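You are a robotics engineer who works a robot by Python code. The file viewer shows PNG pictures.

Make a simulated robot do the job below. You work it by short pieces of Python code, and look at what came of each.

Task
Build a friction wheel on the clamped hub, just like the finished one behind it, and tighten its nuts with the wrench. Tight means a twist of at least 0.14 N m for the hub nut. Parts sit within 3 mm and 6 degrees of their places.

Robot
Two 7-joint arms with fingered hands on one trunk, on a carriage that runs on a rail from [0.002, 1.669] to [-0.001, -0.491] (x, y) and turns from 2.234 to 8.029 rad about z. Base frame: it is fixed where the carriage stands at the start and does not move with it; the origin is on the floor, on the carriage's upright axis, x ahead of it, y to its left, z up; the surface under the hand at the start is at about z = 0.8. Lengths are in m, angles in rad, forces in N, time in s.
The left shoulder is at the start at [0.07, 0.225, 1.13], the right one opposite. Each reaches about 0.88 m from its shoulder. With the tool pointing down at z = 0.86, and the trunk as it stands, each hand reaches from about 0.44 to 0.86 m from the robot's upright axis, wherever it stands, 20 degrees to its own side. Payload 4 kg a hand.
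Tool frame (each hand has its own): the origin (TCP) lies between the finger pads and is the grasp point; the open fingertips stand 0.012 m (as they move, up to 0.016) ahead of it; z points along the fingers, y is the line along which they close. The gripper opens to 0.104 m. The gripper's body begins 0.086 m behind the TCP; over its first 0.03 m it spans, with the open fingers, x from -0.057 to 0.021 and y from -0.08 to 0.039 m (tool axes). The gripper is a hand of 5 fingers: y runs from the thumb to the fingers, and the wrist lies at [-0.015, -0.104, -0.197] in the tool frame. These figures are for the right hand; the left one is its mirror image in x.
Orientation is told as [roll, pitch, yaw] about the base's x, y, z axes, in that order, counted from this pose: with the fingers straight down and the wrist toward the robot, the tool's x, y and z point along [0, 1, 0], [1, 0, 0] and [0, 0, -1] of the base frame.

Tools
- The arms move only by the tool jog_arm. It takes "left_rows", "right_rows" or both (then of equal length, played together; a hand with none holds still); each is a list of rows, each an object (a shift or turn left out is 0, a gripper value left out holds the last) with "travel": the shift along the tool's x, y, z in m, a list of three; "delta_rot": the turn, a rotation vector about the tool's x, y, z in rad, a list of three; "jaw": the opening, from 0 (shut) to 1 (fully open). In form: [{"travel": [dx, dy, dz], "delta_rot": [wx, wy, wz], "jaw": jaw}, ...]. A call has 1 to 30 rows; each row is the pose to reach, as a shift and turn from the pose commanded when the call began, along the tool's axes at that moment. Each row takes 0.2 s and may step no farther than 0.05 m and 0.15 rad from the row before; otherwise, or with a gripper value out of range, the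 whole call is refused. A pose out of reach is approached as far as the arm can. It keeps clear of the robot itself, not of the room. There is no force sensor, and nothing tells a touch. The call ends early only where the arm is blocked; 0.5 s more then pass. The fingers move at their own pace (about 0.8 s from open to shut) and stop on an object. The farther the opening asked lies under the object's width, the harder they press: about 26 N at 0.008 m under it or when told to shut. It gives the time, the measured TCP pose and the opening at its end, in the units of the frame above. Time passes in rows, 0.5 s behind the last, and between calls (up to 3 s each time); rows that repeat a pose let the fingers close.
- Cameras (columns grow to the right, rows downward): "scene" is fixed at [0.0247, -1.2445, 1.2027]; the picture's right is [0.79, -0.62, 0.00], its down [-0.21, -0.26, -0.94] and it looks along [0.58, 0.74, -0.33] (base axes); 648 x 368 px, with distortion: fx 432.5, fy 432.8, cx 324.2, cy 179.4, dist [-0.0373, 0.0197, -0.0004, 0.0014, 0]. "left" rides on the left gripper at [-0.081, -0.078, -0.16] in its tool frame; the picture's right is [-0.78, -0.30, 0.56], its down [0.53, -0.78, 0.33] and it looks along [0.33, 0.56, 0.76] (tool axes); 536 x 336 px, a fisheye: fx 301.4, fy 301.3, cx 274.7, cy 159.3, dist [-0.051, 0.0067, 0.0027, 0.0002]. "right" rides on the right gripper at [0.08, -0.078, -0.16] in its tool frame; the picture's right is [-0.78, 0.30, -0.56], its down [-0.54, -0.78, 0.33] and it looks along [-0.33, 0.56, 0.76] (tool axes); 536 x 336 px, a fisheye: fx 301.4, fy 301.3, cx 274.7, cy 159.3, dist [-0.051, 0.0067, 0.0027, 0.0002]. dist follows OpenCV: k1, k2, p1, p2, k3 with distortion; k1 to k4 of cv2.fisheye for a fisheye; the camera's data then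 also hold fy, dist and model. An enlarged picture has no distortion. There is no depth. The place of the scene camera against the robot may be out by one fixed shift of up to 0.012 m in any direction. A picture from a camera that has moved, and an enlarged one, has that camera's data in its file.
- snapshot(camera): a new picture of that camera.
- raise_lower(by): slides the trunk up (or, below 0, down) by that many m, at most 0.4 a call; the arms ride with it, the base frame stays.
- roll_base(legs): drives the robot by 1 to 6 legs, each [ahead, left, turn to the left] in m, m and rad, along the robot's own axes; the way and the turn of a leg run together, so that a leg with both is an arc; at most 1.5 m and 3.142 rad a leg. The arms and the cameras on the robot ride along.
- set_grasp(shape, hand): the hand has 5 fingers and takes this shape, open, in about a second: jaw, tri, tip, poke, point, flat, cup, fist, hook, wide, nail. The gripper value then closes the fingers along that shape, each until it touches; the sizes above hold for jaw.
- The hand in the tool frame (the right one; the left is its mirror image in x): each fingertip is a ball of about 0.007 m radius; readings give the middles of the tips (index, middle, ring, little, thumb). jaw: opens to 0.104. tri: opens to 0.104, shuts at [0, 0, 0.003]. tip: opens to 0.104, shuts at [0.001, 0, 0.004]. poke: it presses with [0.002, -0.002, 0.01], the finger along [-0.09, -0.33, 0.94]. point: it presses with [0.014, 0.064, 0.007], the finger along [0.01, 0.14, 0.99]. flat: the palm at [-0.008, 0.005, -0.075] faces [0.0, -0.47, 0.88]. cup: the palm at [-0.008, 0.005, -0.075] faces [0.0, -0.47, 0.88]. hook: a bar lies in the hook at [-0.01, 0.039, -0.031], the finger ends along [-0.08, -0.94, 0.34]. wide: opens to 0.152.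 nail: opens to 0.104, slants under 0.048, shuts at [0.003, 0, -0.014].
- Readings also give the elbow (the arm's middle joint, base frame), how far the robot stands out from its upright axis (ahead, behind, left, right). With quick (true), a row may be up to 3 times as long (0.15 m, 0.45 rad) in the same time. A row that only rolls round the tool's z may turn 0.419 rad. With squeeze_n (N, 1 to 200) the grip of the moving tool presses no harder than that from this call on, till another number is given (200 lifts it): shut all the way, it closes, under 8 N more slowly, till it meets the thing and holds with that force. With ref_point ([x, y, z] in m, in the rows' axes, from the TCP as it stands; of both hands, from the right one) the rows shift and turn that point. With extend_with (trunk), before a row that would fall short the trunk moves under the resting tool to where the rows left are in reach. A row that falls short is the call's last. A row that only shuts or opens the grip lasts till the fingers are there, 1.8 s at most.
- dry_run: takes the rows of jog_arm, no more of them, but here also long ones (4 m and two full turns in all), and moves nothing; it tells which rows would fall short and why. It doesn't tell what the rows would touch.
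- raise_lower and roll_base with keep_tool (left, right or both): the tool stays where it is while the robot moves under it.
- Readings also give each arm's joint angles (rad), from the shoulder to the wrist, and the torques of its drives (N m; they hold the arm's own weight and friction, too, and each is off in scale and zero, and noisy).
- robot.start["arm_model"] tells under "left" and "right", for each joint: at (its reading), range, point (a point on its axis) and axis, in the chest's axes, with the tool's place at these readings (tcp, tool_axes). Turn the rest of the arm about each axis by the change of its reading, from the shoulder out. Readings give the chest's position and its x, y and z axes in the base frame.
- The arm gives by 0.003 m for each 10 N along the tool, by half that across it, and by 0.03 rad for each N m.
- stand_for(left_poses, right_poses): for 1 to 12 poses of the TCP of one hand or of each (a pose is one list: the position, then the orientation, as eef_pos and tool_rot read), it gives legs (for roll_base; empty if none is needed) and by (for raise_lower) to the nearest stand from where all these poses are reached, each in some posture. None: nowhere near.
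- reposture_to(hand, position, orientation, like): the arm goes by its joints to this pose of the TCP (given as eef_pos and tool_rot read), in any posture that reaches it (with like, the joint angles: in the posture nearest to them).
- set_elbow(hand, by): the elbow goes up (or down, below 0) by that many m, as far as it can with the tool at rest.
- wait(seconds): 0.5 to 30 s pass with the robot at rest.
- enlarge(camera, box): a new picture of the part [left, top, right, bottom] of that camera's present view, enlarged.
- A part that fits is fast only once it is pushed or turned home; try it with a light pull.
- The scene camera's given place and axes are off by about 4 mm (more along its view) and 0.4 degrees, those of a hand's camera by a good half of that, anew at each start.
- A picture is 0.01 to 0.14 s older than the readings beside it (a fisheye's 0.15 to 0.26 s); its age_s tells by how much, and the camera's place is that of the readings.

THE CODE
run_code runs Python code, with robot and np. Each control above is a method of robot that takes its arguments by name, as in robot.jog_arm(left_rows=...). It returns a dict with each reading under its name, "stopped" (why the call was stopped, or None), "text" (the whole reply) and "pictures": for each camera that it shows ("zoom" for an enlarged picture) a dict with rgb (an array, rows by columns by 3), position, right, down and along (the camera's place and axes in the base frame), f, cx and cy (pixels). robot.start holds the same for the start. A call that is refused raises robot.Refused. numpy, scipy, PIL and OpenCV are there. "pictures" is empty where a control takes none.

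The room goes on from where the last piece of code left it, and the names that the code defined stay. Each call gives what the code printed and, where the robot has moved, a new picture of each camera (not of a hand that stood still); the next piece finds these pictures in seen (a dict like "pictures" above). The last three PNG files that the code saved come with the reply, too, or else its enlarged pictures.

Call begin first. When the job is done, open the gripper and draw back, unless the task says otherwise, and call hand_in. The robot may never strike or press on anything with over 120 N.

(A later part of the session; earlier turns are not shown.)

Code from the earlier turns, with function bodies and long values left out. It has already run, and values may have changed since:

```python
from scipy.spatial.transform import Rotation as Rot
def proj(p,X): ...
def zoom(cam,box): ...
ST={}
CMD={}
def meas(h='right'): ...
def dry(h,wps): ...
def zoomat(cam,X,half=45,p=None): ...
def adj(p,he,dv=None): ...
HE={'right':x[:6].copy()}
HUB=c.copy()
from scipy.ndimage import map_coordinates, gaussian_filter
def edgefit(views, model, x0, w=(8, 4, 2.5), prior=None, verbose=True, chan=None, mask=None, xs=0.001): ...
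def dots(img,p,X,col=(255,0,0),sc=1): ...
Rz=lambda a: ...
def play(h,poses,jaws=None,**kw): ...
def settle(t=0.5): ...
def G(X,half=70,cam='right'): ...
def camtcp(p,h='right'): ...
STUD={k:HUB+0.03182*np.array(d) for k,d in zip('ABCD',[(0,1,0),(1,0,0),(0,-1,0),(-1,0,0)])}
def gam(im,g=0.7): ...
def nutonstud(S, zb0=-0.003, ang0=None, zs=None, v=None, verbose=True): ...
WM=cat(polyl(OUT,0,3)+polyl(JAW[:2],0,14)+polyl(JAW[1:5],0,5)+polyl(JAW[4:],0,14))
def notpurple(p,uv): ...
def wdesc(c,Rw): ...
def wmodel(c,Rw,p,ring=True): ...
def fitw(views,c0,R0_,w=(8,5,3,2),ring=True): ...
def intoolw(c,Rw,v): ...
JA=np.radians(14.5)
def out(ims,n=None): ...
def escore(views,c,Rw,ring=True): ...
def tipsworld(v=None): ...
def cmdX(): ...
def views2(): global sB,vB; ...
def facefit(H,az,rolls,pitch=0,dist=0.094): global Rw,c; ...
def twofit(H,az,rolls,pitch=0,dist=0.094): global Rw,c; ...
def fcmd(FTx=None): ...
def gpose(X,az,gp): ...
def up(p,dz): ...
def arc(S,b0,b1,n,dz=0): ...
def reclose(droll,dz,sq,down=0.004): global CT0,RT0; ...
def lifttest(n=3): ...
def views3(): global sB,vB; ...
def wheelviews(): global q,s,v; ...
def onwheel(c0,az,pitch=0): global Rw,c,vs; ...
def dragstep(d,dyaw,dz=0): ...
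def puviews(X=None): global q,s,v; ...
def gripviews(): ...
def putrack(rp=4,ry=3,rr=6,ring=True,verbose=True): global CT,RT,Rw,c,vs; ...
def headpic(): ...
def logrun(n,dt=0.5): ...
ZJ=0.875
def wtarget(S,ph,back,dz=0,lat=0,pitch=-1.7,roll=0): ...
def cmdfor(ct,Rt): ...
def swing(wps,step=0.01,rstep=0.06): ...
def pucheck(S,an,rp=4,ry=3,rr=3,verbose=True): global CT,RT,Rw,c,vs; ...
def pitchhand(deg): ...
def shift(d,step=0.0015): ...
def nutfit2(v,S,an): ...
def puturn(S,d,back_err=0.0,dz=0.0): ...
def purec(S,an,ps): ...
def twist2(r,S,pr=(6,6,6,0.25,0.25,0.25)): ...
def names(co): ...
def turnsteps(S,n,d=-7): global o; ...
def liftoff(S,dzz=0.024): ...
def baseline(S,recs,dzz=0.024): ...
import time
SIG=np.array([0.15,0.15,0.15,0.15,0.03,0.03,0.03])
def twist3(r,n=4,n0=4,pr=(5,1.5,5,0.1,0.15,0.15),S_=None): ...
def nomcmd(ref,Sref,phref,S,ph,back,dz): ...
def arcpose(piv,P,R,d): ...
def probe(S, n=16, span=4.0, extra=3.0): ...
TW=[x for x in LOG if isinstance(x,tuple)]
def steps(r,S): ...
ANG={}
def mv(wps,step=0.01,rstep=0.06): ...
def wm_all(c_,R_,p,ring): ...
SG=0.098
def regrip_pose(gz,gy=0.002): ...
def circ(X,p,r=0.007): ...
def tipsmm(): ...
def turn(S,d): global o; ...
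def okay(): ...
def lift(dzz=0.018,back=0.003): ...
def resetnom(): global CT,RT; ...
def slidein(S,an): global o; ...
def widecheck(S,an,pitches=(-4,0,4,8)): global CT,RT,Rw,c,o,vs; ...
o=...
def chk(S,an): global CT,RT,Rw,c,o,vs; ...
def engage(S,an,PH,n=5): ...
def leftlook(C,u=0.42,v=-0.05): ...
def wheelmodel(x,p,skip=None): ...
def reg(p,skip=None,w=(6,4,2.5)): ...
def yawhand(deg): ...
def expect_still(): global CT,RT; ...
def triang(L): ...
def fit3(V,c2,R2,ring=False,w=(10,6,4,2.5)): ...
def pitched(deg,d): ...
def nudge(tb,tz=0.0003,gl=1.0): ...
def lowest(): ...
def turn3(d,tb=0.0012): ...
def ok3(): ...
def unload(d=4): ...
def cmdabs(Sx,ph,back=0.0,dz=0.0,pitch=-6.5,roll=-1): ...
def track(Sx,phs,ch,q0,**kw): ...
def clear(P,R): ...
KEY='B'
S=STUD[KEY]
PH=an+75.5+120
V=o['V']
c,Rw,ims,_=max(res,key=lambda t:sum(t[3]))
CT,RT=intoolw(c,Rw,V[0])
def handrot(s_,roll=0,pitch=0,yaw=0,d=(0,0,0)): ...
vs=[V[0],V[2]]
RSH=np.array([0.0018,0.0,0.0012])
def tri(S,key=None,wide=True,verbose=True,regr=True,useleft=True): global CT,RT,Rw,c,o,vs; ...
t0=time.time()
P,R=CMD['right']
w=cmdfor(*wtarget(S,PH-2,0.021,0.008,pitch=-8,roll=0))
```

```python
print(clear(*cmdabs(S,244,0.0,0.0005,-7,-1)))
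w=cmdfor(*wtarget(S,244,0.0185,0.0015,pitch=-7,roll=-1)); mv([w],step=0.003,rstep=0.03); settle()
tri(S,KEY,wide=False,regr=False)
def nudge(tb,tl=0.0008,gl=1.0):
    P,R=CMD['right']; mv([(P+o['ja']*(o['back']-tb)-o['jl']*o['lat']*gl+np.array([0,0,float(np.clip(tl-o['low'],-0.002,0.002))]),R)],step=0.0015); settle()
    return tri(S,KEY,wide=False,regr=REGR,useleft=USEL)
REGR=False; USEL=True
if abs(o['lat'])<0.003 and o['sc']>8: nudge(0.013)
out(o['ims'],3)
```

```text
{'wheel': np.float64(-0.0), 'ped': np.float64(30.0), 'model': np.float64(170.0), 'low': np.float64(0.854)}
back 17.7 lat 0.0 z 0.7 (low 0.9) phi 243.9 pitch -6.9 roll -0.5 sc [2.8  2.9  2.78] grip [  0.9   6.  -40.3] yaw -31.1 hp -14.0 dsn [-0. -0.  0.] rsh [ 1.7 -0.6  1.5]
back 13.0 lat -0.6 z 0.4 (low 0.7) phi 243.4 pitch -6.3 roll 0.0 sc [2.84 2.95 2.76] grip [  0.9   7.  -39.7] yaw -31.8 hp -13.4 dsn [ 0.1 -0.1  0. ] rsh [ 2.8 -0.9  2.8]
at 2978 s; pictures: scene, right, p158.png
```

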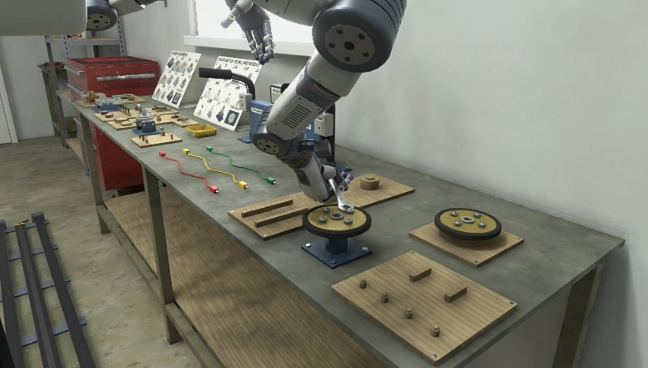

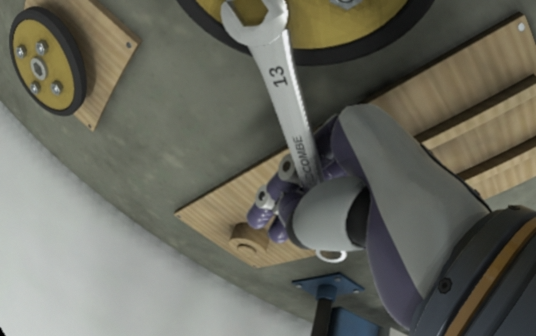

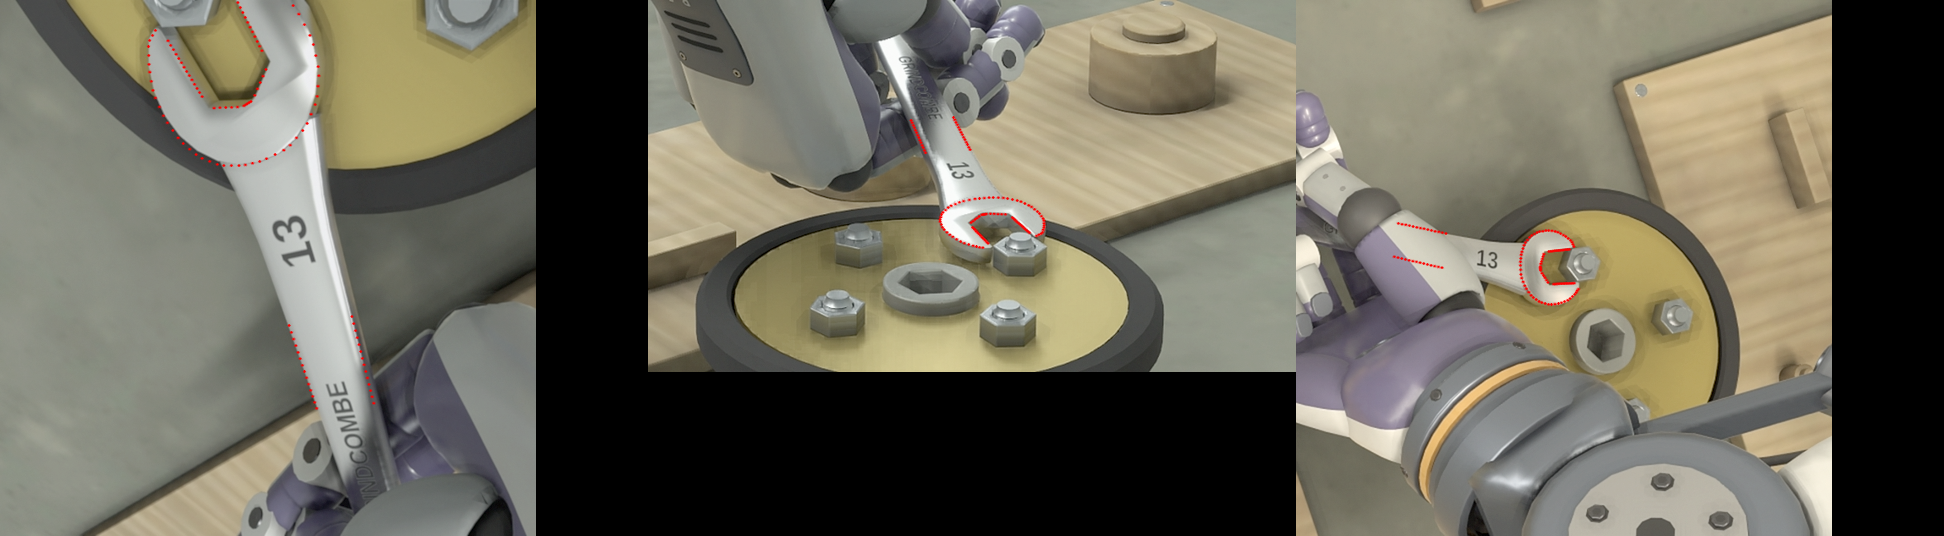

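```python
nudge(0.0065,gl=0.7); print(clear(*meas()))
if o['back']<0.008 and abs(o['lat'])<0.0015:
    mv([handrot(0.095,yaw=-10)],rstep=0.035); settle(); expect_still(); tri(S,KEY,wide=True,regr=False); print(clear(*meas()),CT)
out(o['ims'],3)
```

```text
back 5.9 lat -0.5 z -0.0 (low 0.2) phi 243.4 pitch -6.5 roll 0.6 sc [2.8  2.94 2.72] grip [  0.9   6.9 -39.9] yaw -31.7 hp -13.6 dsn [ 0.2 -0.1  0.1] rsh [ 3.3 -0.5  1.4]
{'wheel': np.float64(5.0), 'ped': np.float64(26.0), 'model': np.float64(172.0), 'low': np.float64(0.857)}
back 6.7 lat -0.5 z 0.4 (low 0.6) phi 241.1 pitch -7.6 roll -1.4 sc [2.92 2.89 2.82] grip [  2.1   5.6 -37.8] yaw -24.1 hp -13.5 dsn [ 0.1 -0.1  0. ] rsh [ 2.  -0.7  1.8]
{'wheel': np.float64(15.0), 'ped': np.float64(20.0), 'model': np.float64(166.0), 'low': np.float64(0.857)} [ 0.0907  0.0253 -0.0749]
at 2981 s; pictures: scene, right, p159.png
```

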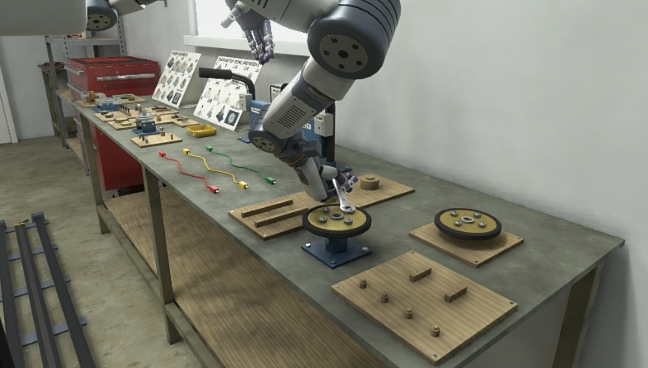

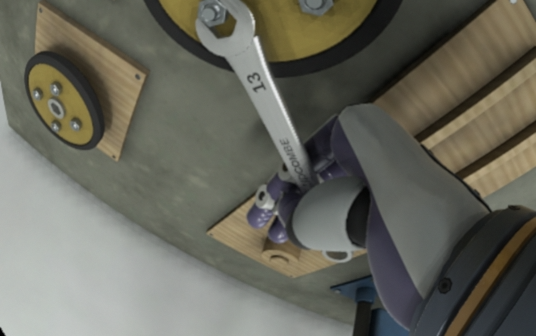

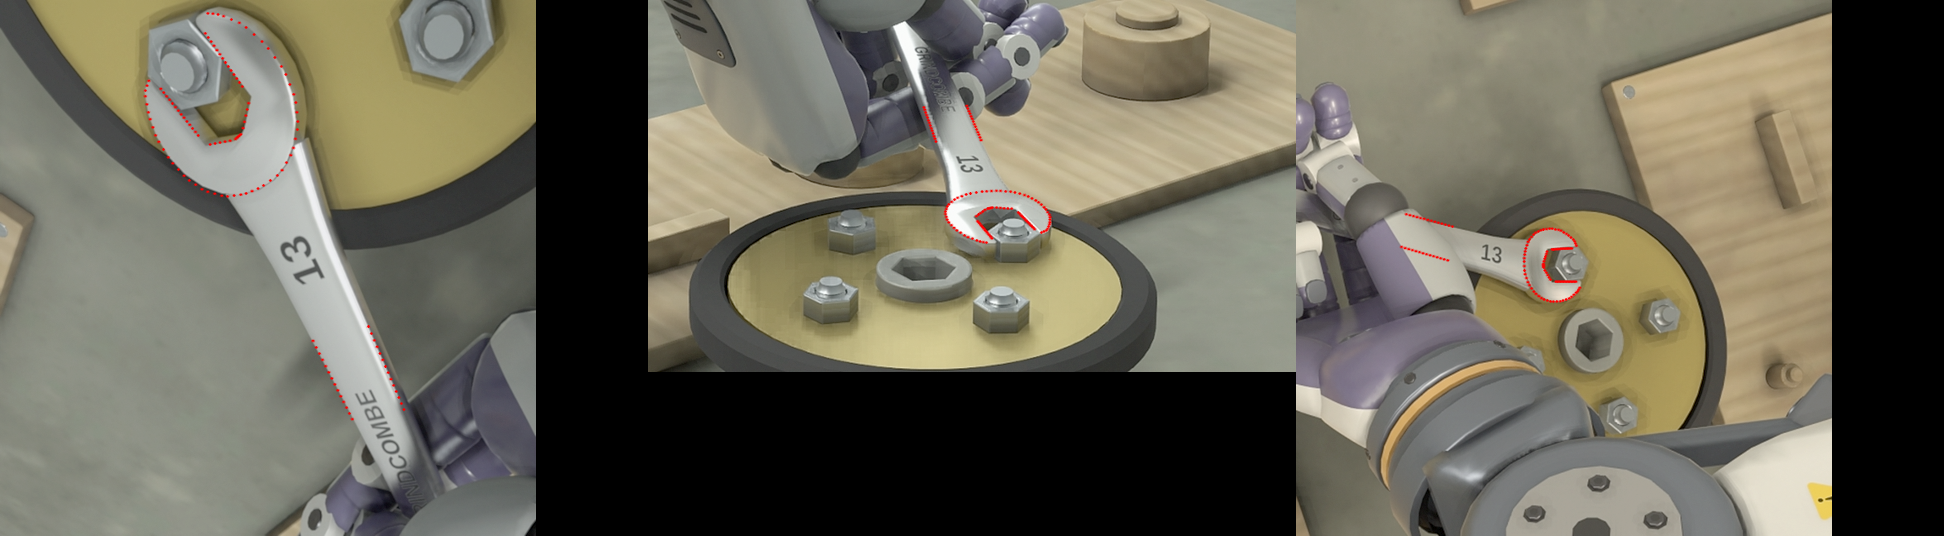

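```python
nudge(0.001,tl=0.0006,gl=0.5)
if o['back']>0.0022: nudge(0.001,tl=0.0006,gl=0.5)
def turn3(d,tb=0.0012):
    P,R=CMD['right']; Pc,_=camtcp(vs[0]); piv=P+(S-Pc); n=max(1,int(np.ceil(abs(d)/1.7)))
    dd=o['ja']*float(np.clip(o['back']-tb,-0.0003,0.0003))
    play('right',[(lambda a:(a[0]+dd*k/n,a[1]))(arcpose(piv,P,R,d*k/n)) for k in range(1,n+1)]); settle()
    tri(S,KEY,wide=False,regr=REGR,useleft=USEL); return ok3()
def ok3(): return o['back']<0.003 and o['z']<0.002 and abs(o['lat'])<0.0015 and o['sc']>7.6 and abs(o['roll'])<8 and -0.047<o['grip'][2]<-0.026
if o['back']<0.0025: turn3(-4) and turn3(-4)
print(clear(*meas()),CT)
out(o['ims'],3)
```

```text
back 2.4 lat -0.3 z -0.2 (low 0.0) phi 241.7 pitch -8.0 roll -1.7 sc [2.89 2.91 2.84] grip [  1.8   5.5 -37.7] yaw -23.4 hp -13.8 dsn [ 0.2 -0.2  0. ] rsh [ 2.4 -2.2  2.2]
back 0.5 lat -0.0 z 0.2 (low 0.3) phi 241.9 pitch -8.9 roll -2.3 sc [2.91 2.95 2.83] grip [  1.7   3.8 -39.2] yaw -23.1 hp -14.8 dsn [-0. -0. -0.] rsh [ 2.1 -2.   1.8]
back 0.5 lat -0.1 z -0.0 (low 0.1) phi 237.9 pitch -8.6 roll -2.5 sc [2.89 3.01 2.8 ] grip [  1.8   5.3 -38.1] yaw -22.9 hp -14.4 dsn [ 0. -0.  0.] rsh [ 1.9 -1.2  1.4]
back 0.6 lat -0.2 z 0.1 (low 0.1) phi 234.4 pitch -9.0 roll -2.2 sc [2.91 3.01 2.76] grip [  1.8   4.8 -38.5] yaw -22.5 hp -14.8 dsn [ 0.1 -0.1  0. ] rsh [ 2.2 -2.   1.6]
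{'wheel': np.float64(12.0), 'ped': np.float64(25.0), 'model': np.float64(146.0), 'low': np.float64(0.858)} [ 0.0909  0.0266 -0.073 ]
at 2988 s; pictures: scene, right, p160.png
```

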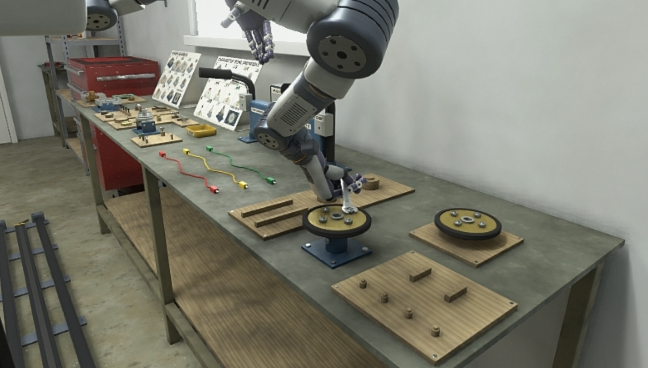

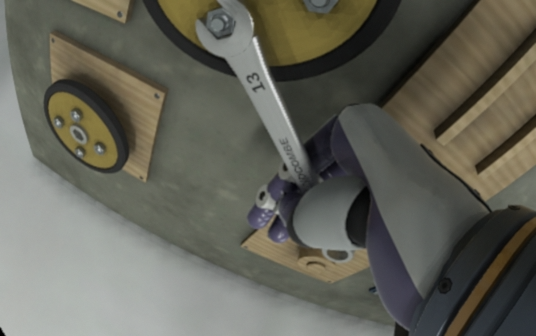

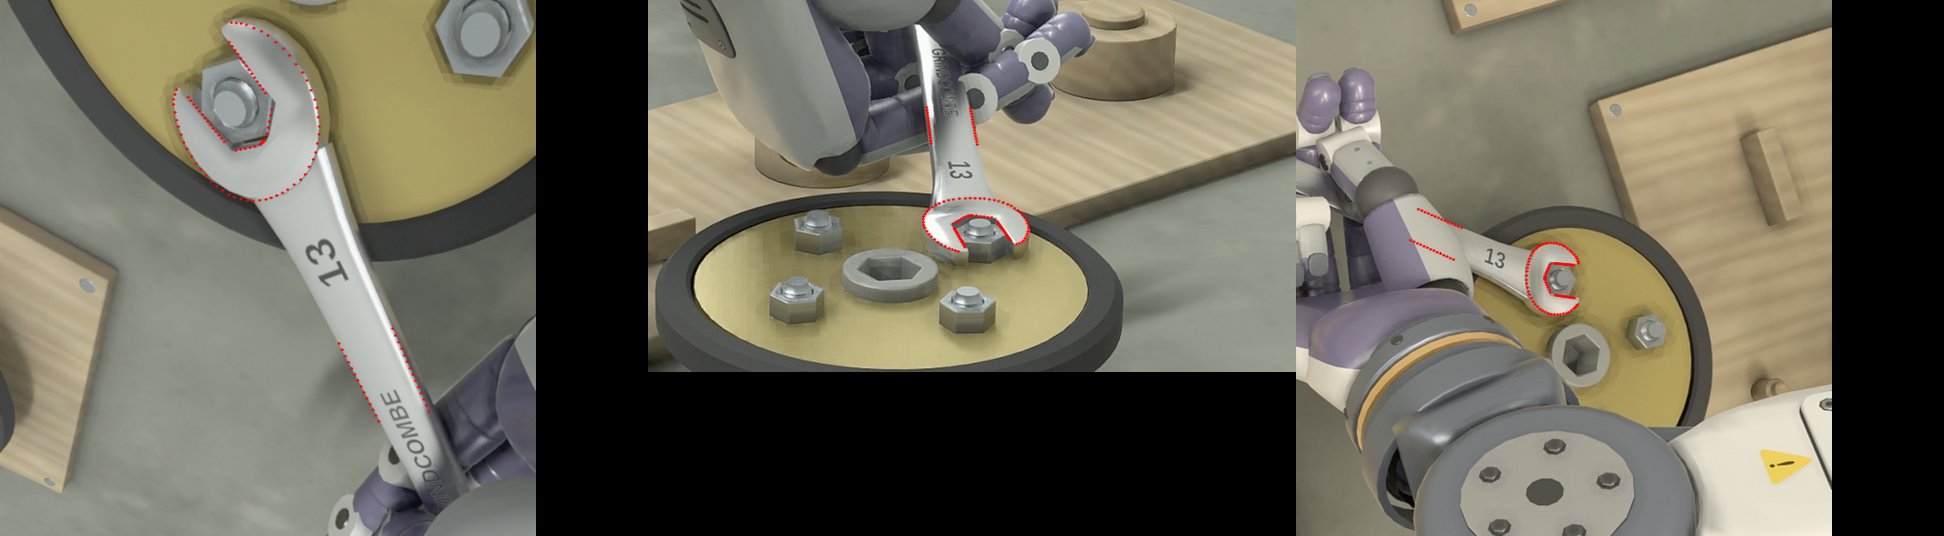

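```python
TW.append(('B',o['ph'],probe(S,n=20))); print(steps(TW[-1][2],S)); tri(S,KEY,wide=False,regr=REGR,useleft=USEL)
print(clear(*meas()),CT,tipsmm())
out(o['ims'],3)
```

```text
TWIST 0.116 +- 0.032 [-1.94 -0.22  2.79  0.15 -0.01  0.12] res [-1.6  0.2  2.1  0.1  0.3  0.  -0.3] dq [ 0.0075 -0.0003 -0.0098  0.0023  0.0008  0.0008  0.0023] dtau [ 1.82 -0.36  0.92 -0.34 -0.64  0.29 -0.  ]
[ 0.12  0.22  0.09 -0.07 -0.05  0.12  0.04  0.09  0.13  0.14  0.01  0.15  0.28  0.35  0.46  0.12 -0.02  0.31  0.12  0.08]
back 0.0 lat 0.1 z 1.1 (low 1.0) phi 227.7 pitch -7.3 roll -4.7 sc [2.98 3.08 2.68] grip [  1.7   2.5 -40. ] yaw -22.0 hp -13.3 dsn [ 0.  -0.1 -0. ] rsh [ 2.2 -1.6  1.6]
{'wheel': np.float64(16.0), 'ped': np.float64(24.0), 'model': np.float64(133.0), 'low': np.float64(0.855)} [ 0.0917  0.022  -0.0737] [[5.4, -5.8, 0.8], [-10.1, -10.6, -5.2], [-1.2, 16.2, -6.3]]
at 3012 s; pictures: scene, right, p161.png
```

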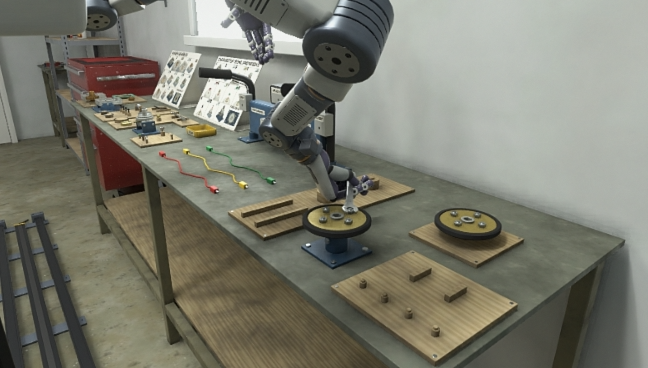

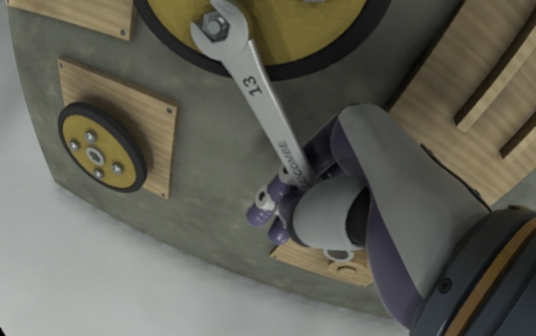

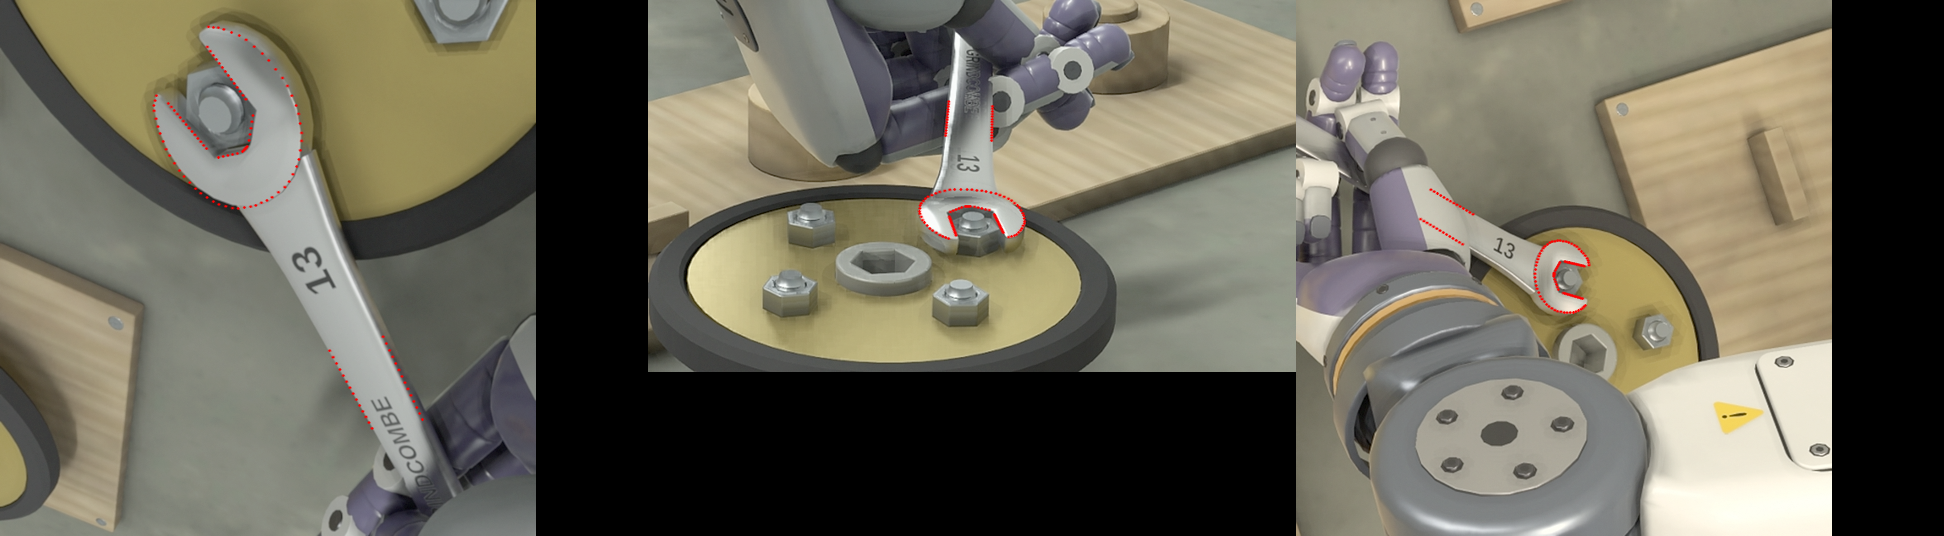

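```python
def twist4(r,S_,n=16,pc=np.array([-0.015,0.0,-0.035]),sm=(0.05,0.04,0.04),se=0.08):
    d=r['tau']-r['tau0']; J=r['J']; sg=np.sqrt(SIG**2*2/n+(SIG*0.25)**2+(se*d)**2)
    B_=np.eye(6); B_[3:,:3]=np.array([[0,-pc[2],pc[1]],[pc[2],0,-pc[0]],[-pc[1],pc[0],0]])
    A=(J.T@B_)/sg[:,None]; C=np.linalg.inv(A.T@A+np.diag(1/np.r_[5,1.5,5,sm]**2)); w_=C@A.T@(d/sg)
    P,R=r['cmd']; P=P-np.array([0.004,0.002,0.002]); zt=R.T@np.array([0,0,-1.]); g=np.r_[np.cross(zt,R.T@(P-S_)),zt]@B_
    return g@w_,np.sqrt(g@C@g),w_,(A@w_-d/sg)
def showtw():
    for i,(k,ph,r) in enumerate(TW):
        T,s_,w_,res=twist4(r,STUD[k],pc=np.array([0,0,0.003]) if i<2 else np.array([-0.015,0,-0.035]),sm=(0.05,0.1,0.05) if i<2 else (0.05,0.04,0.04)); print(k,round(ph),'old %.3f new %.3f +- %.3f'%(r['T'],T,s_),w_.round(2),res.round(1))
USEL=False
for k in range(4):
    ok=turn3(-6); cl=clear(*meas()); print(cl)
    if not ok or cl['ped']<10 or cl['wheel']<8: print('CHECK'); break
showtw()
out(o['ims'],3)
```

```text
back -2.5 lat -0.1 z 2.4 (low 2.1) phi 221.5 pitch -7.5 roll -5.3 sc [2.97 3.07] grip [  2.    2.6 -39.6] yaw -22.5 hp -13.5 dsn [-0.1 -0.  -0.1] rsh [3.6 0.1 1.8]
{'wheel': np.float64(20.0), 'ped': np.float64(24.0), 'model': np.float64(121.0), 'low': np.float64(0.854)}
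CHECK
A 288 old 0.239 new 0.243 +- 0.045 [ 0.49 -0.41  1.85  0.09  0.01 -0.01] [ 0.6  0.9  1.5  1.1  1.4  0.6 -0.4]
A 280 old 0.342 new 0.325 +- 0.052 [-1.52  0.09  2.78  0.06  0.02 -0.04] [-0.   1.6  1.7  0.8  1.1  0.5 -0.2]
D 295 old 0.129 new 0.158 +- 0.032 [ 0.24 -0.52  1.55  0.05 -0.03 -0.01] [ 0.4 -0.3  0.3  0.3  0.8 -0.2 -0.1]
D 277 old 0.179 new 0.249 +- 0.035 [-0.79 -0.52  2.33  0.05 -0.02  0.04] [-0.4 -0.7  1.5 -0.   1.4 -0.4 -0.4]
D 261 old 0.245 new 0.308 +- 0.036 [-0.55 -0.45  2.49  0.07  0.01  0.05] [ 1.  -0.   0.6  0.1  1.7 -0.  -0.6]
B 234 old 0.116 new 0.214 +- 0.032 [-2.28 -0.27  3.01  0.04 -0.02  0.04] [-0.6 -0.6  2.  -0.5  1.8 -0.6 -0.5]
at 3013 s; pictures: scene, right, p162.png
```

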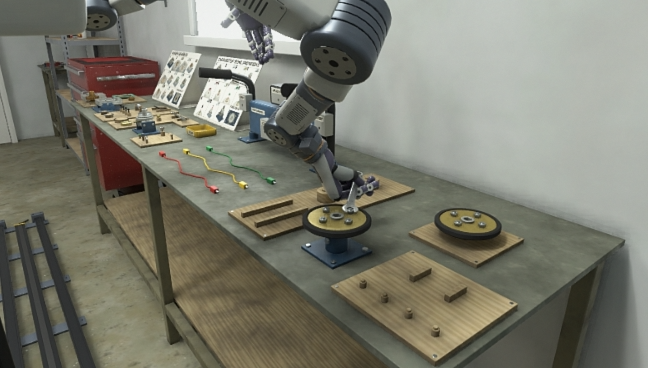

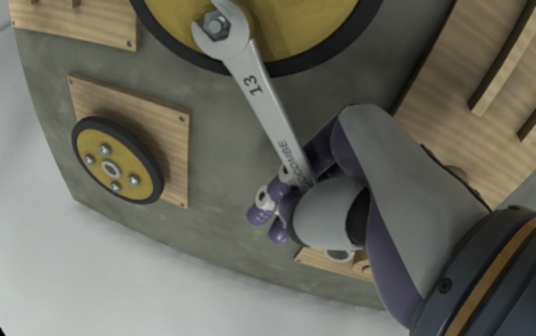

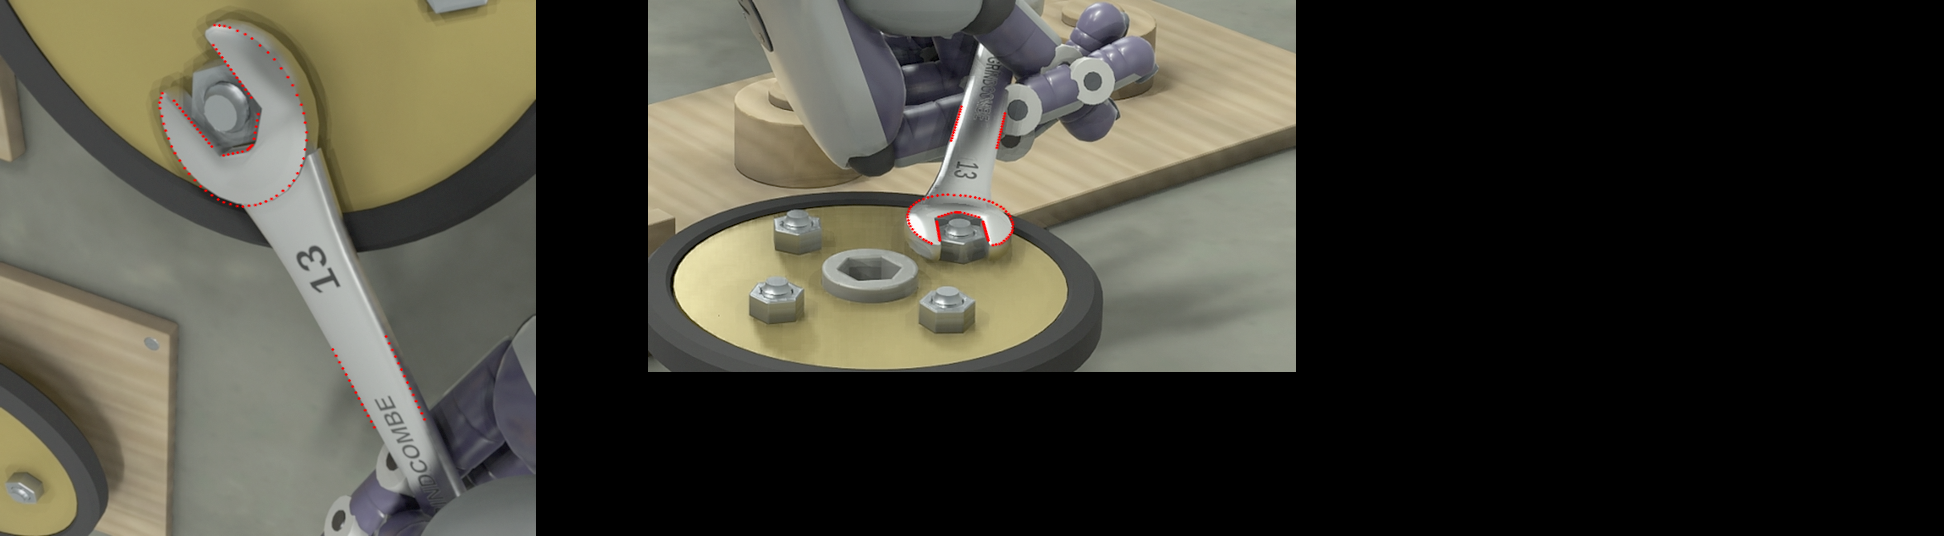

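```python
REGR=True
tri(S,KEY,wide=False,regr=True,useleft=False)
def ok3(): return o['back']<0.0035 and o['z']<0.003 and abs(o['lat'])<0.0015 and o['sc']>7.6 and abs(o['roll'])<9 and -0.047<o['grip'][2]<-0.026
ok=True
for k in range(2):
    o['back']=max(o['back'],0.001)
    ok=turn3(-5); cl=clear(*meas()); print(cl)
    if not ok or cl['ped']<10 or cl['wheel']<8: print('CHECK'); ok=False; break
if ok:
    TW.append(('B',o['ph'],probe(S,n=16))); tri(S,KEY,wide=False,regr=REGR,useleft=USEL); showtw(); print(clear(*meas()),CT,tipsmm())
out(o['ims'],3)
```

```text
back -2.5 lat -0.1 z 2.4 (low 2.1) phi 221.5 pitch -7.5 roll -5.4 sc [2.97 3.07] grip [  2.    2.7 -39.5] yaw -22.5 hp -13.5 dsn [-0.1 -0.  -0.1] rsh [3.7 0.1 1.7]
back 0.1 lat 0.4 z 1.4 (low 1.1) phi 216.7 pitch -7.7 roll -5.6 sc [2.97 3.05] grip [  2.1   2.7 -39.4] yaw -22.2 hp -13.6 dsn [-0.3  0.  -0.3] rsh [ 1.1 -2.4  1.3]
{'wheel': np.float64(21.0), 'ped': np.float64(27.0), 'model': np.float64(113.0), 'low': np.float64(0.855)}
back 0.1 lat 0.3 z 1.7 (low 1.3) phi 211.8 pitch -8.2 roll -5.9 sc [3.   3.01] grip [  1.9   2.1 -39.9] yaw -21.9 hp -13.9 dsn [-0.2  0.  -0.6] rsh [ 0.5 -1.6  1.8]
{'wheel': np.float64(24.0), 'ped': np.float64(26.0), 'model': np.float64(105.0), 'low': np.float64(0.855)}
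TWIST 0.368 +- 0.035 [-1.11  0.65  2.23  0.07  0.23  0.19] res [ 0.8  0.4 -1.1  0.4  0.2  0.1 -0.1] dq [-0.0171  0.0019  0.0198  0.0038 -0.0127 -0.0009 -0.0079] dtau [ 0.61  0.57  0.53 -0.75 -0.22  0.09  0.23]
back 1.9 lat 0.2 z -0.4 (low 0.3) phi 211.9 pitch -3.5 roll -2.1 sc [1.58 2.1 ] grip [ -2.3  15.6 -48.9] yaw -15.6 hp -8.5 dsn [-0.2  0.1 -0.1] rsh [ 0.6 -2.2  2.5]
A 288 old 0.239 new 0.243 +- 0.045 [ 0.49 -0.41  1.85  0.09  0.01 -0.01] [ 0.6  0.9  1.5  1.1  1.4  0.6 -0.4]
A 280 old 0.342 new 0.325 +- 0.052 [-1.52  0.09  2.78  0.06  0.02 -0.04] [-0.   1.6  1.7  0.8  1.1  0.5 -0.2]
D 295 old 0.129 new 0.158 +- 0.032 [ 0.24 -0.52  1.55  0.05 -0.03 -0.01] [ 0.4 -0.3  0.3  0.3  0.8 -0.2 -0.1]
D 277 old 0.179 new 0.249 +- 0.035 [-0.79 -0.52  2.33  0.05 -0.02  0.04] [-0.4 -0.7  1.5 -0.   1.4 -0.4 -0.4]
D 261 old 0.245 new 0.308 +- 0.036 [-0.55 -0.45  2.49  0.07  0.01  0.05] [ 1.  -0.   0.6  0.1  1.7 -0.  -0.6]
B 234 old 0.116 new 0.214 +- 0.032 [-2.28 -0.27  3.01  0.04 -0.02  0.04] [-0.6 -0.6  2.  -0.5  1.8 -0.6 -0.5]
B 212 old 0.368 new 0.330 +- 0.032 [-1.06  0.49  2.25  0.01  0.11  0.15] [ 0.7  0.5 -1.1  0.6  0.2  0.  -2.5]
{'wheel': np.float64(29.0), 'ped': np.float64(30.0), 'model': np.float64(95.0), 'low': np.float64(0.858)} [ 0.0921  0.0268 -0.0729] [[5.2, -8.9, -1.1], [-10.3, -11.3, -4.7], [-0.4, 19.2, -7.0]]
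at 3037 s; pictures: scene, right, p163.png
```

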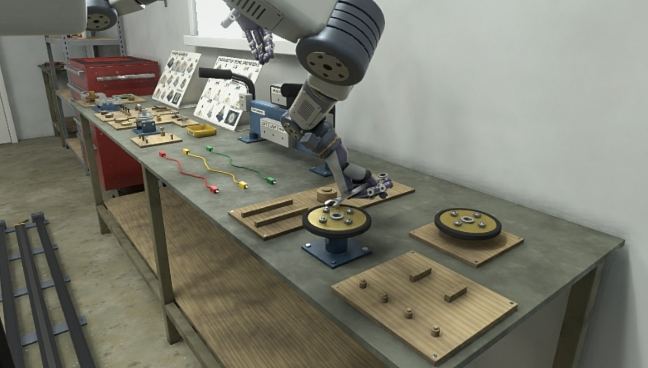

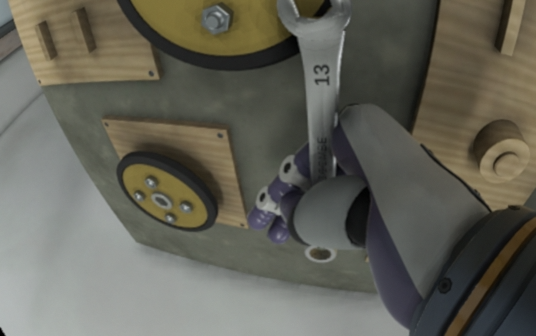

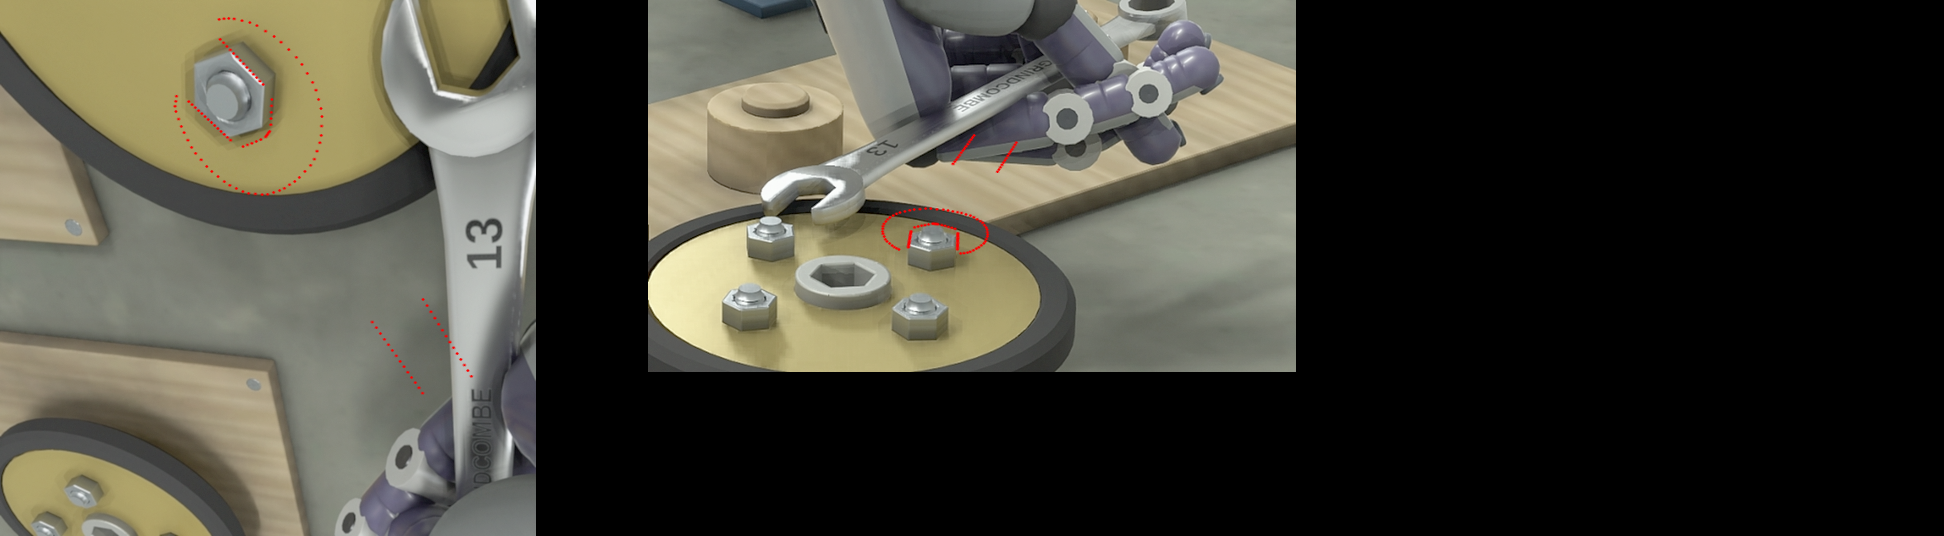

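```python
z_,a_,im=nutonstud(S); ANG['B']=np.degrees(a_)%60
P,R=meas(); vsn=adj(zoomat('scene',np.array([0.55,-0.65,0.885]),48),HE['scene']); vr=dict(zoom('right',[250,0,400,150])); vr=G(P+R@np.array([0.05,0.015,-0.085]),100); vr=dict(vr); vr['position']=vr['position']-np.array([0.001,-0.002,0.0015]); vl=zoomat('left',np.array([0.55,-0.64,0.885]),55)
out([gam(p['rgb']) for p in (vr,vsn,vl)],3)
```

```text
nut bottom -9.02 mm, angle 16.8, lateral -0.09, score 1.99
at 3037 s; pictures: p164.png
```

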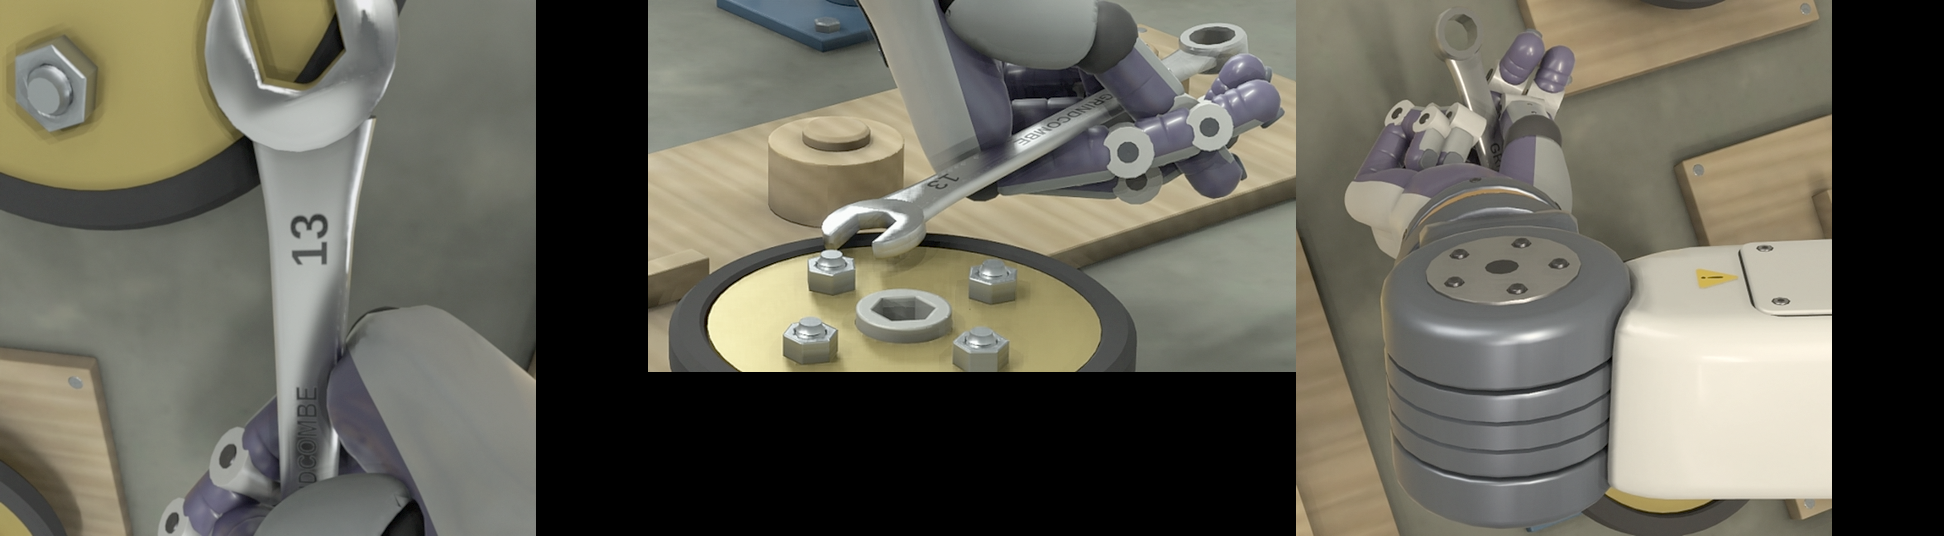

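```python
vl2=dict(vl); vl2['position']=vl['position']-np.array([0.0017,0.0054,0.0066])
X13,e1=triang([(vr,(310,240)),(vsn,(293,182))]); Xr,e2=triang([(vsn,(564,36)),(vl2,(161,31))]); print(X13,e1,Xr,e2,np.linalg.norm(X13-Xr))
xd=(X13-Xr)/np.linalg.norm(X13-Xr); ph_=np.degrees(np.arctan2(xd[1],xd[0])); pit=np.degrees(np.arcsin(xd[2])); print(ph_,pit)
res=[]
for ro in (-15,-7,0):
    for dp in (0,2):
        R2=wtarget(S,ph_,0,0,0,pit+dp,ro)[1]; c2=X13+R2@np.array([0.031,0.0026,0.001]); c1,R1,ims,d=fitw([vr,vsn],c2,R2,w=(10,6,4,2.5),ring=True); res.append((sum(escore([vr,vsn],c1,R1,True)),c1,R1,ims)); print(round(res[-1][0],2),wdesc(c1,R1),round(d*1e3,1))
_,c,Rw,ims=max(res,key=lambda t:t[0]); CT,RT=intoolw(c,Rw,vr); vs=[vr,vsn]; print(CT,RT.round(2))
for s_ in (0.0,0.04,0.068,0.08,0.09,0.1,0.11,0.13,0.152): print(s_,((CT+RT@np.array([-s_,-0.0026,-0.003]))*1e3).round(0),(c+Rw@np.array([-s_,-0.0026,-0.003])).round(3))
print(meas(),ST['right_joint angles'])
out(ims,2)
```

```text
[ 0.5413 -0.6431  0.8811] [np.float64(4.0), np.float64(2.3)] [ 0.6592 -0.6352  0.8997] [np.float64(2.4), np.float64(2.0)] 0.11954820159456891
-176.1896708088882 -8.982053866859454
8.35 c [ 0.5104 -0.6481  0.8779] yaw -176.2 pitch(head up) -8.0 roll(+Y up) 6.3 -1.6
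8.52 c [ 0.5105 -0.6481  0.8774] yaw -176.5 pitch(head up) -7.9 roll(+Y up) 2.5 -0.9
8.47 c [ 0.5102 -0.648   0.8781] yaw -176.2 pitch(head up) -7.9 roll(+Y up) 8.0 -1.5
8.54 c [ 0.5105 -0.6481  0.8774] yaw -176.5 pitch(head up) -7.9 roll(+Y up) 2.5 -0.9
8.47 c [ 0.5102 -0.648   0.8781] yaw -176.2 pitch(head up) -7.9 roll(+Y up) 8.0 -1.5
8.48 c [ 0.5105 -0.6481  0.8774] yaw -176.5 pitch(head up) -7.9 roll(+Y up) 2.5 -1.0
[ 0.0675  0.0296 -0.1081] [[ 0.69  0.71  0.11]
 [ 0.28 -0.13 -0.95]
 [-0.66  0.69 -0.29]]
0.0 [  65.   33. -109.] [ 0.511 -0.646  0.874]
0.04 [ 38.  22. -82.] [ 0.55  -0.643  0.88 ]
0.068 [ 18.  14. -64.] [ 0.578 -0.641  0.884]
0.08 [ 10.  10. -56.] [ 0.59  -0.641  0.885]
0.09 [  3.   8. -49.] [ 0.6   -0.64   0.887]
0.1 [ -4.   5. -43.] [ 0.61  -0.64   0.888]
0.11 [-11.   2. -36.] [ 0.62  -0.639  0.889]
0.13 [-25.  -3. -23.] [ 0.639 -0.638  0.892]
0.152 [-40. -10.  -8.] [ 0.661 -0.636  0.895]
(array([ 0.6405, -0.6732,  0.8882]), array([[-0.6611, -0.1497,  0.7352],
       [-0.7491,  0.0762, -0.6581],
       [ 0.0425, -0.9858, -0.1625]])) [0.819, 0.714, -1.518, 1.419, 0.339, -1.459, -1.009]
at 3037 s; pictures: p165.png
```

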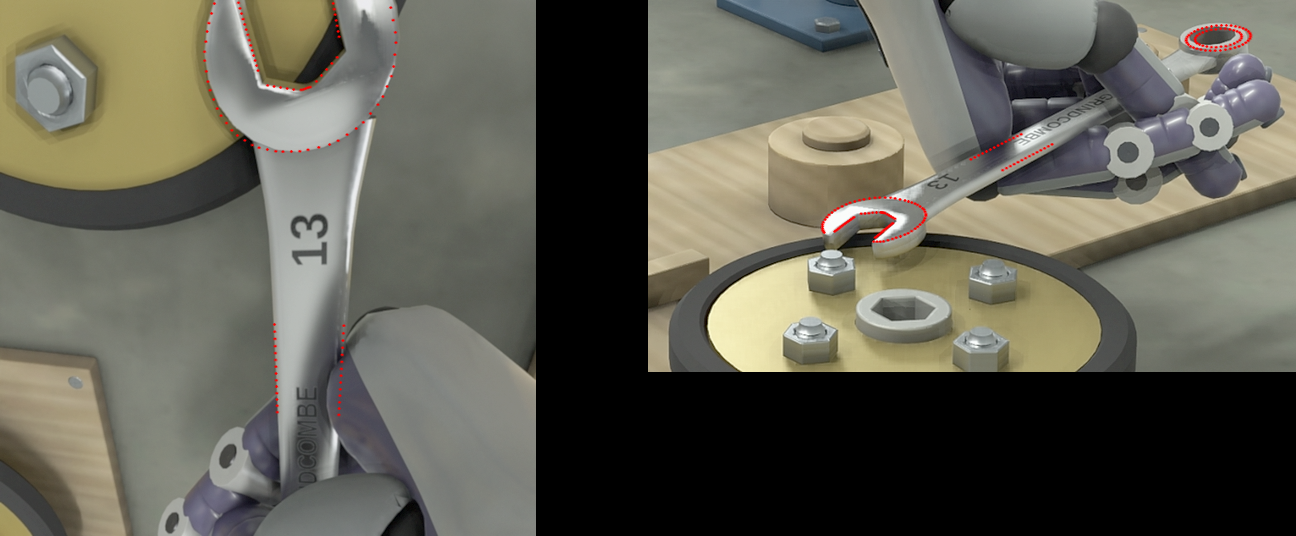

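```python
KEY='A'; S=STUD[KEY]; an=ANG[KEY]; PH=an+75.5+120; SG=0.08; USEL=False; REGR=False; RSH=np.array([0.0015,-0.0015,0.0016])
for ph in (190,200,210,219): print(ph,clear(*cmdabs(S,ph,0.02,0.008,-7,0)))
print(clear(*cmdabs(S,219,0.0,0.0,-7,0)),clear(*cmdabs(S,226,0.0,0.0,-7,0)),clear(*cmdabs(S,200,0.0,0.0,-7,0)))
P,R=CMD['right']; mv([(P+np.array([0,0,0.007]),R)],step=0.003); settle(); print(tipsmm())
tri(S,None,wide=True,regr=False,useleft=False); print(CT)
out(o['ims'],2)
```

```text
190 {'wheel': np.float64(26.0), 'ped': np.float64(30.0), 'model': np.float64(107.0), 'low': np.float64(0.862)}
200 {'wheel': np.float64(29.0), 'ped': np.float64(22.0), 'model': np.float64(127.0), 'low': np.float64(0.862)}
210 {'wheel': np.float64(32.0), 'ped': np.float64(19.0), 'model': np.float64(150.0), 'low': np.float64(0.862)}
219 {'wheel': np.float64(33.0), 'ped': np.float64(20.0), 'model': np.float64(172.0), 'low': np.float64(0.862)}
{'wheel': np.float64(15.0), 'ped': np.float64(18.0), 'model': np.float64(162.0), 'low': np.float64(0.854)} {'wheel': np.float64(16.0), 'ped': np.float64(23.0), 'model': np.float64(178.0), 'low': np.float64(0.854)} {'wheel': np.float64(12.0), 'ped': np.float64(32.0), 'model': np.float64(124.0), 'low': np.float64(0.854)}
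[[5.2, -8.9, -1.1], [-10.3, -11.3, -4.7], [-0.4, 19.2, -7.0]]
back 24.8 lat -3.3 z 7.6 (low 7.4) phi 183.2 pitch -7.0 roll 2.5 sc [2.68 2.8 ] grip [ 10.   11.8 -55.7] yaw -44.2 hp -15.3 dsn [-0.  0.  0.] rsh [ 1.6 -1.6  1.5]
[ 0.0675  0.0297 -0.1085]
at 3039 s; pictures: scene, right, p166.png
```

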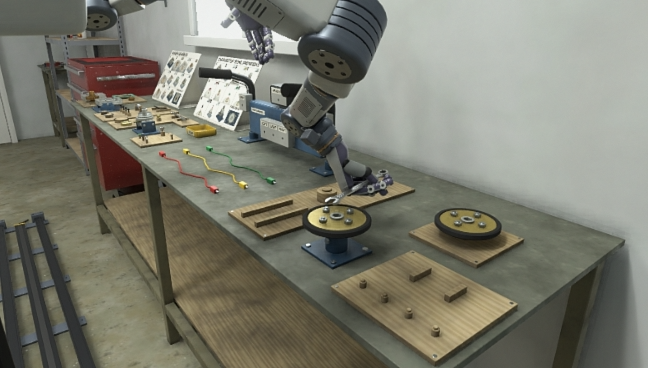

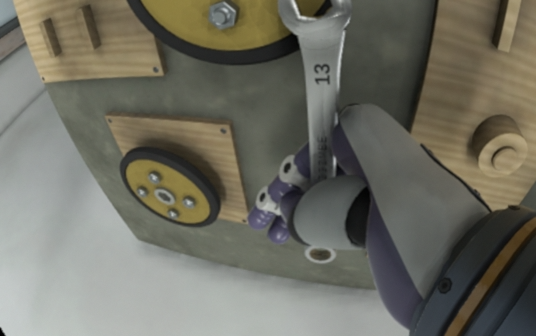

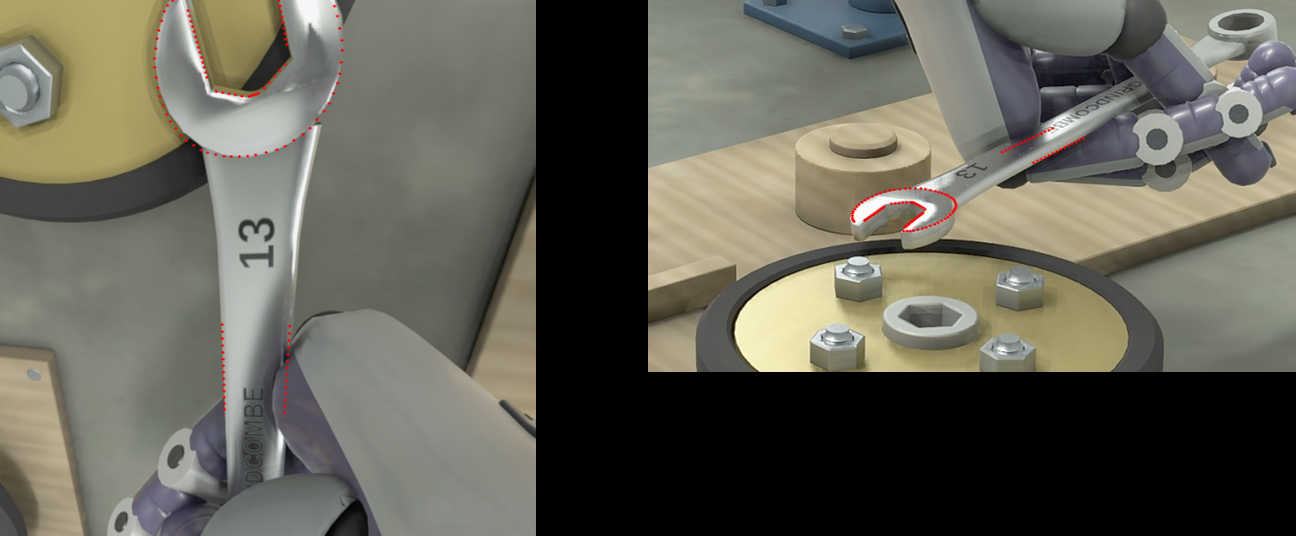

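```python
w=cmdfor(*wtarget(S,PH,0.020,0.007,pitch=-7,roll=0)); print(clear(*w)); print(dry('right',[w]))
P,R=CMD['right']; mv([w],step=0.008,rstep=0.06); settle(); print(tipsmm())
tri(S,None,wide=True,regr=False,useleft=False); print(CT)
out(o['ims']+[gam(zoomat('left',S+np.array([0.02,0.02,0]),45)['rgb'])],3)
```

```text
{'wheel': np.float64(40.0), 'ped': np.float64(20.0), 'model': np.float64(177.0), 'low': np.float64(0.861)}
every row is in reach
right fingertips at the last pose, as now bent (base frame): [[0.616, -0.59, 0.9], [0.615, -0.575, 0.904], [0.555, -0.553, 0.909], [0.551, -0.542, 0.911], [0.605, -0.583, 0.875]]
[[4.8, -8.7, 0.1], [-10.3, -11.3, -4.7], [-0.4, 19.2, -7.0]]
back 19.4 lat -5.1 z 6.6 (low 6.8) phi 219.1 pitch -7.5 roll -0.8 sc [2.6  2.82] grip [ 10.   10.6 -56.1] yaw -44.0 hp -15.9 dsn [-0.1  0.  -0.1] rsh [ 2.2 -1.5  2.6]
[ 0.0675  0.0294 -0.1086]
at 3042 s; pictures: scene, right, p167.png
```

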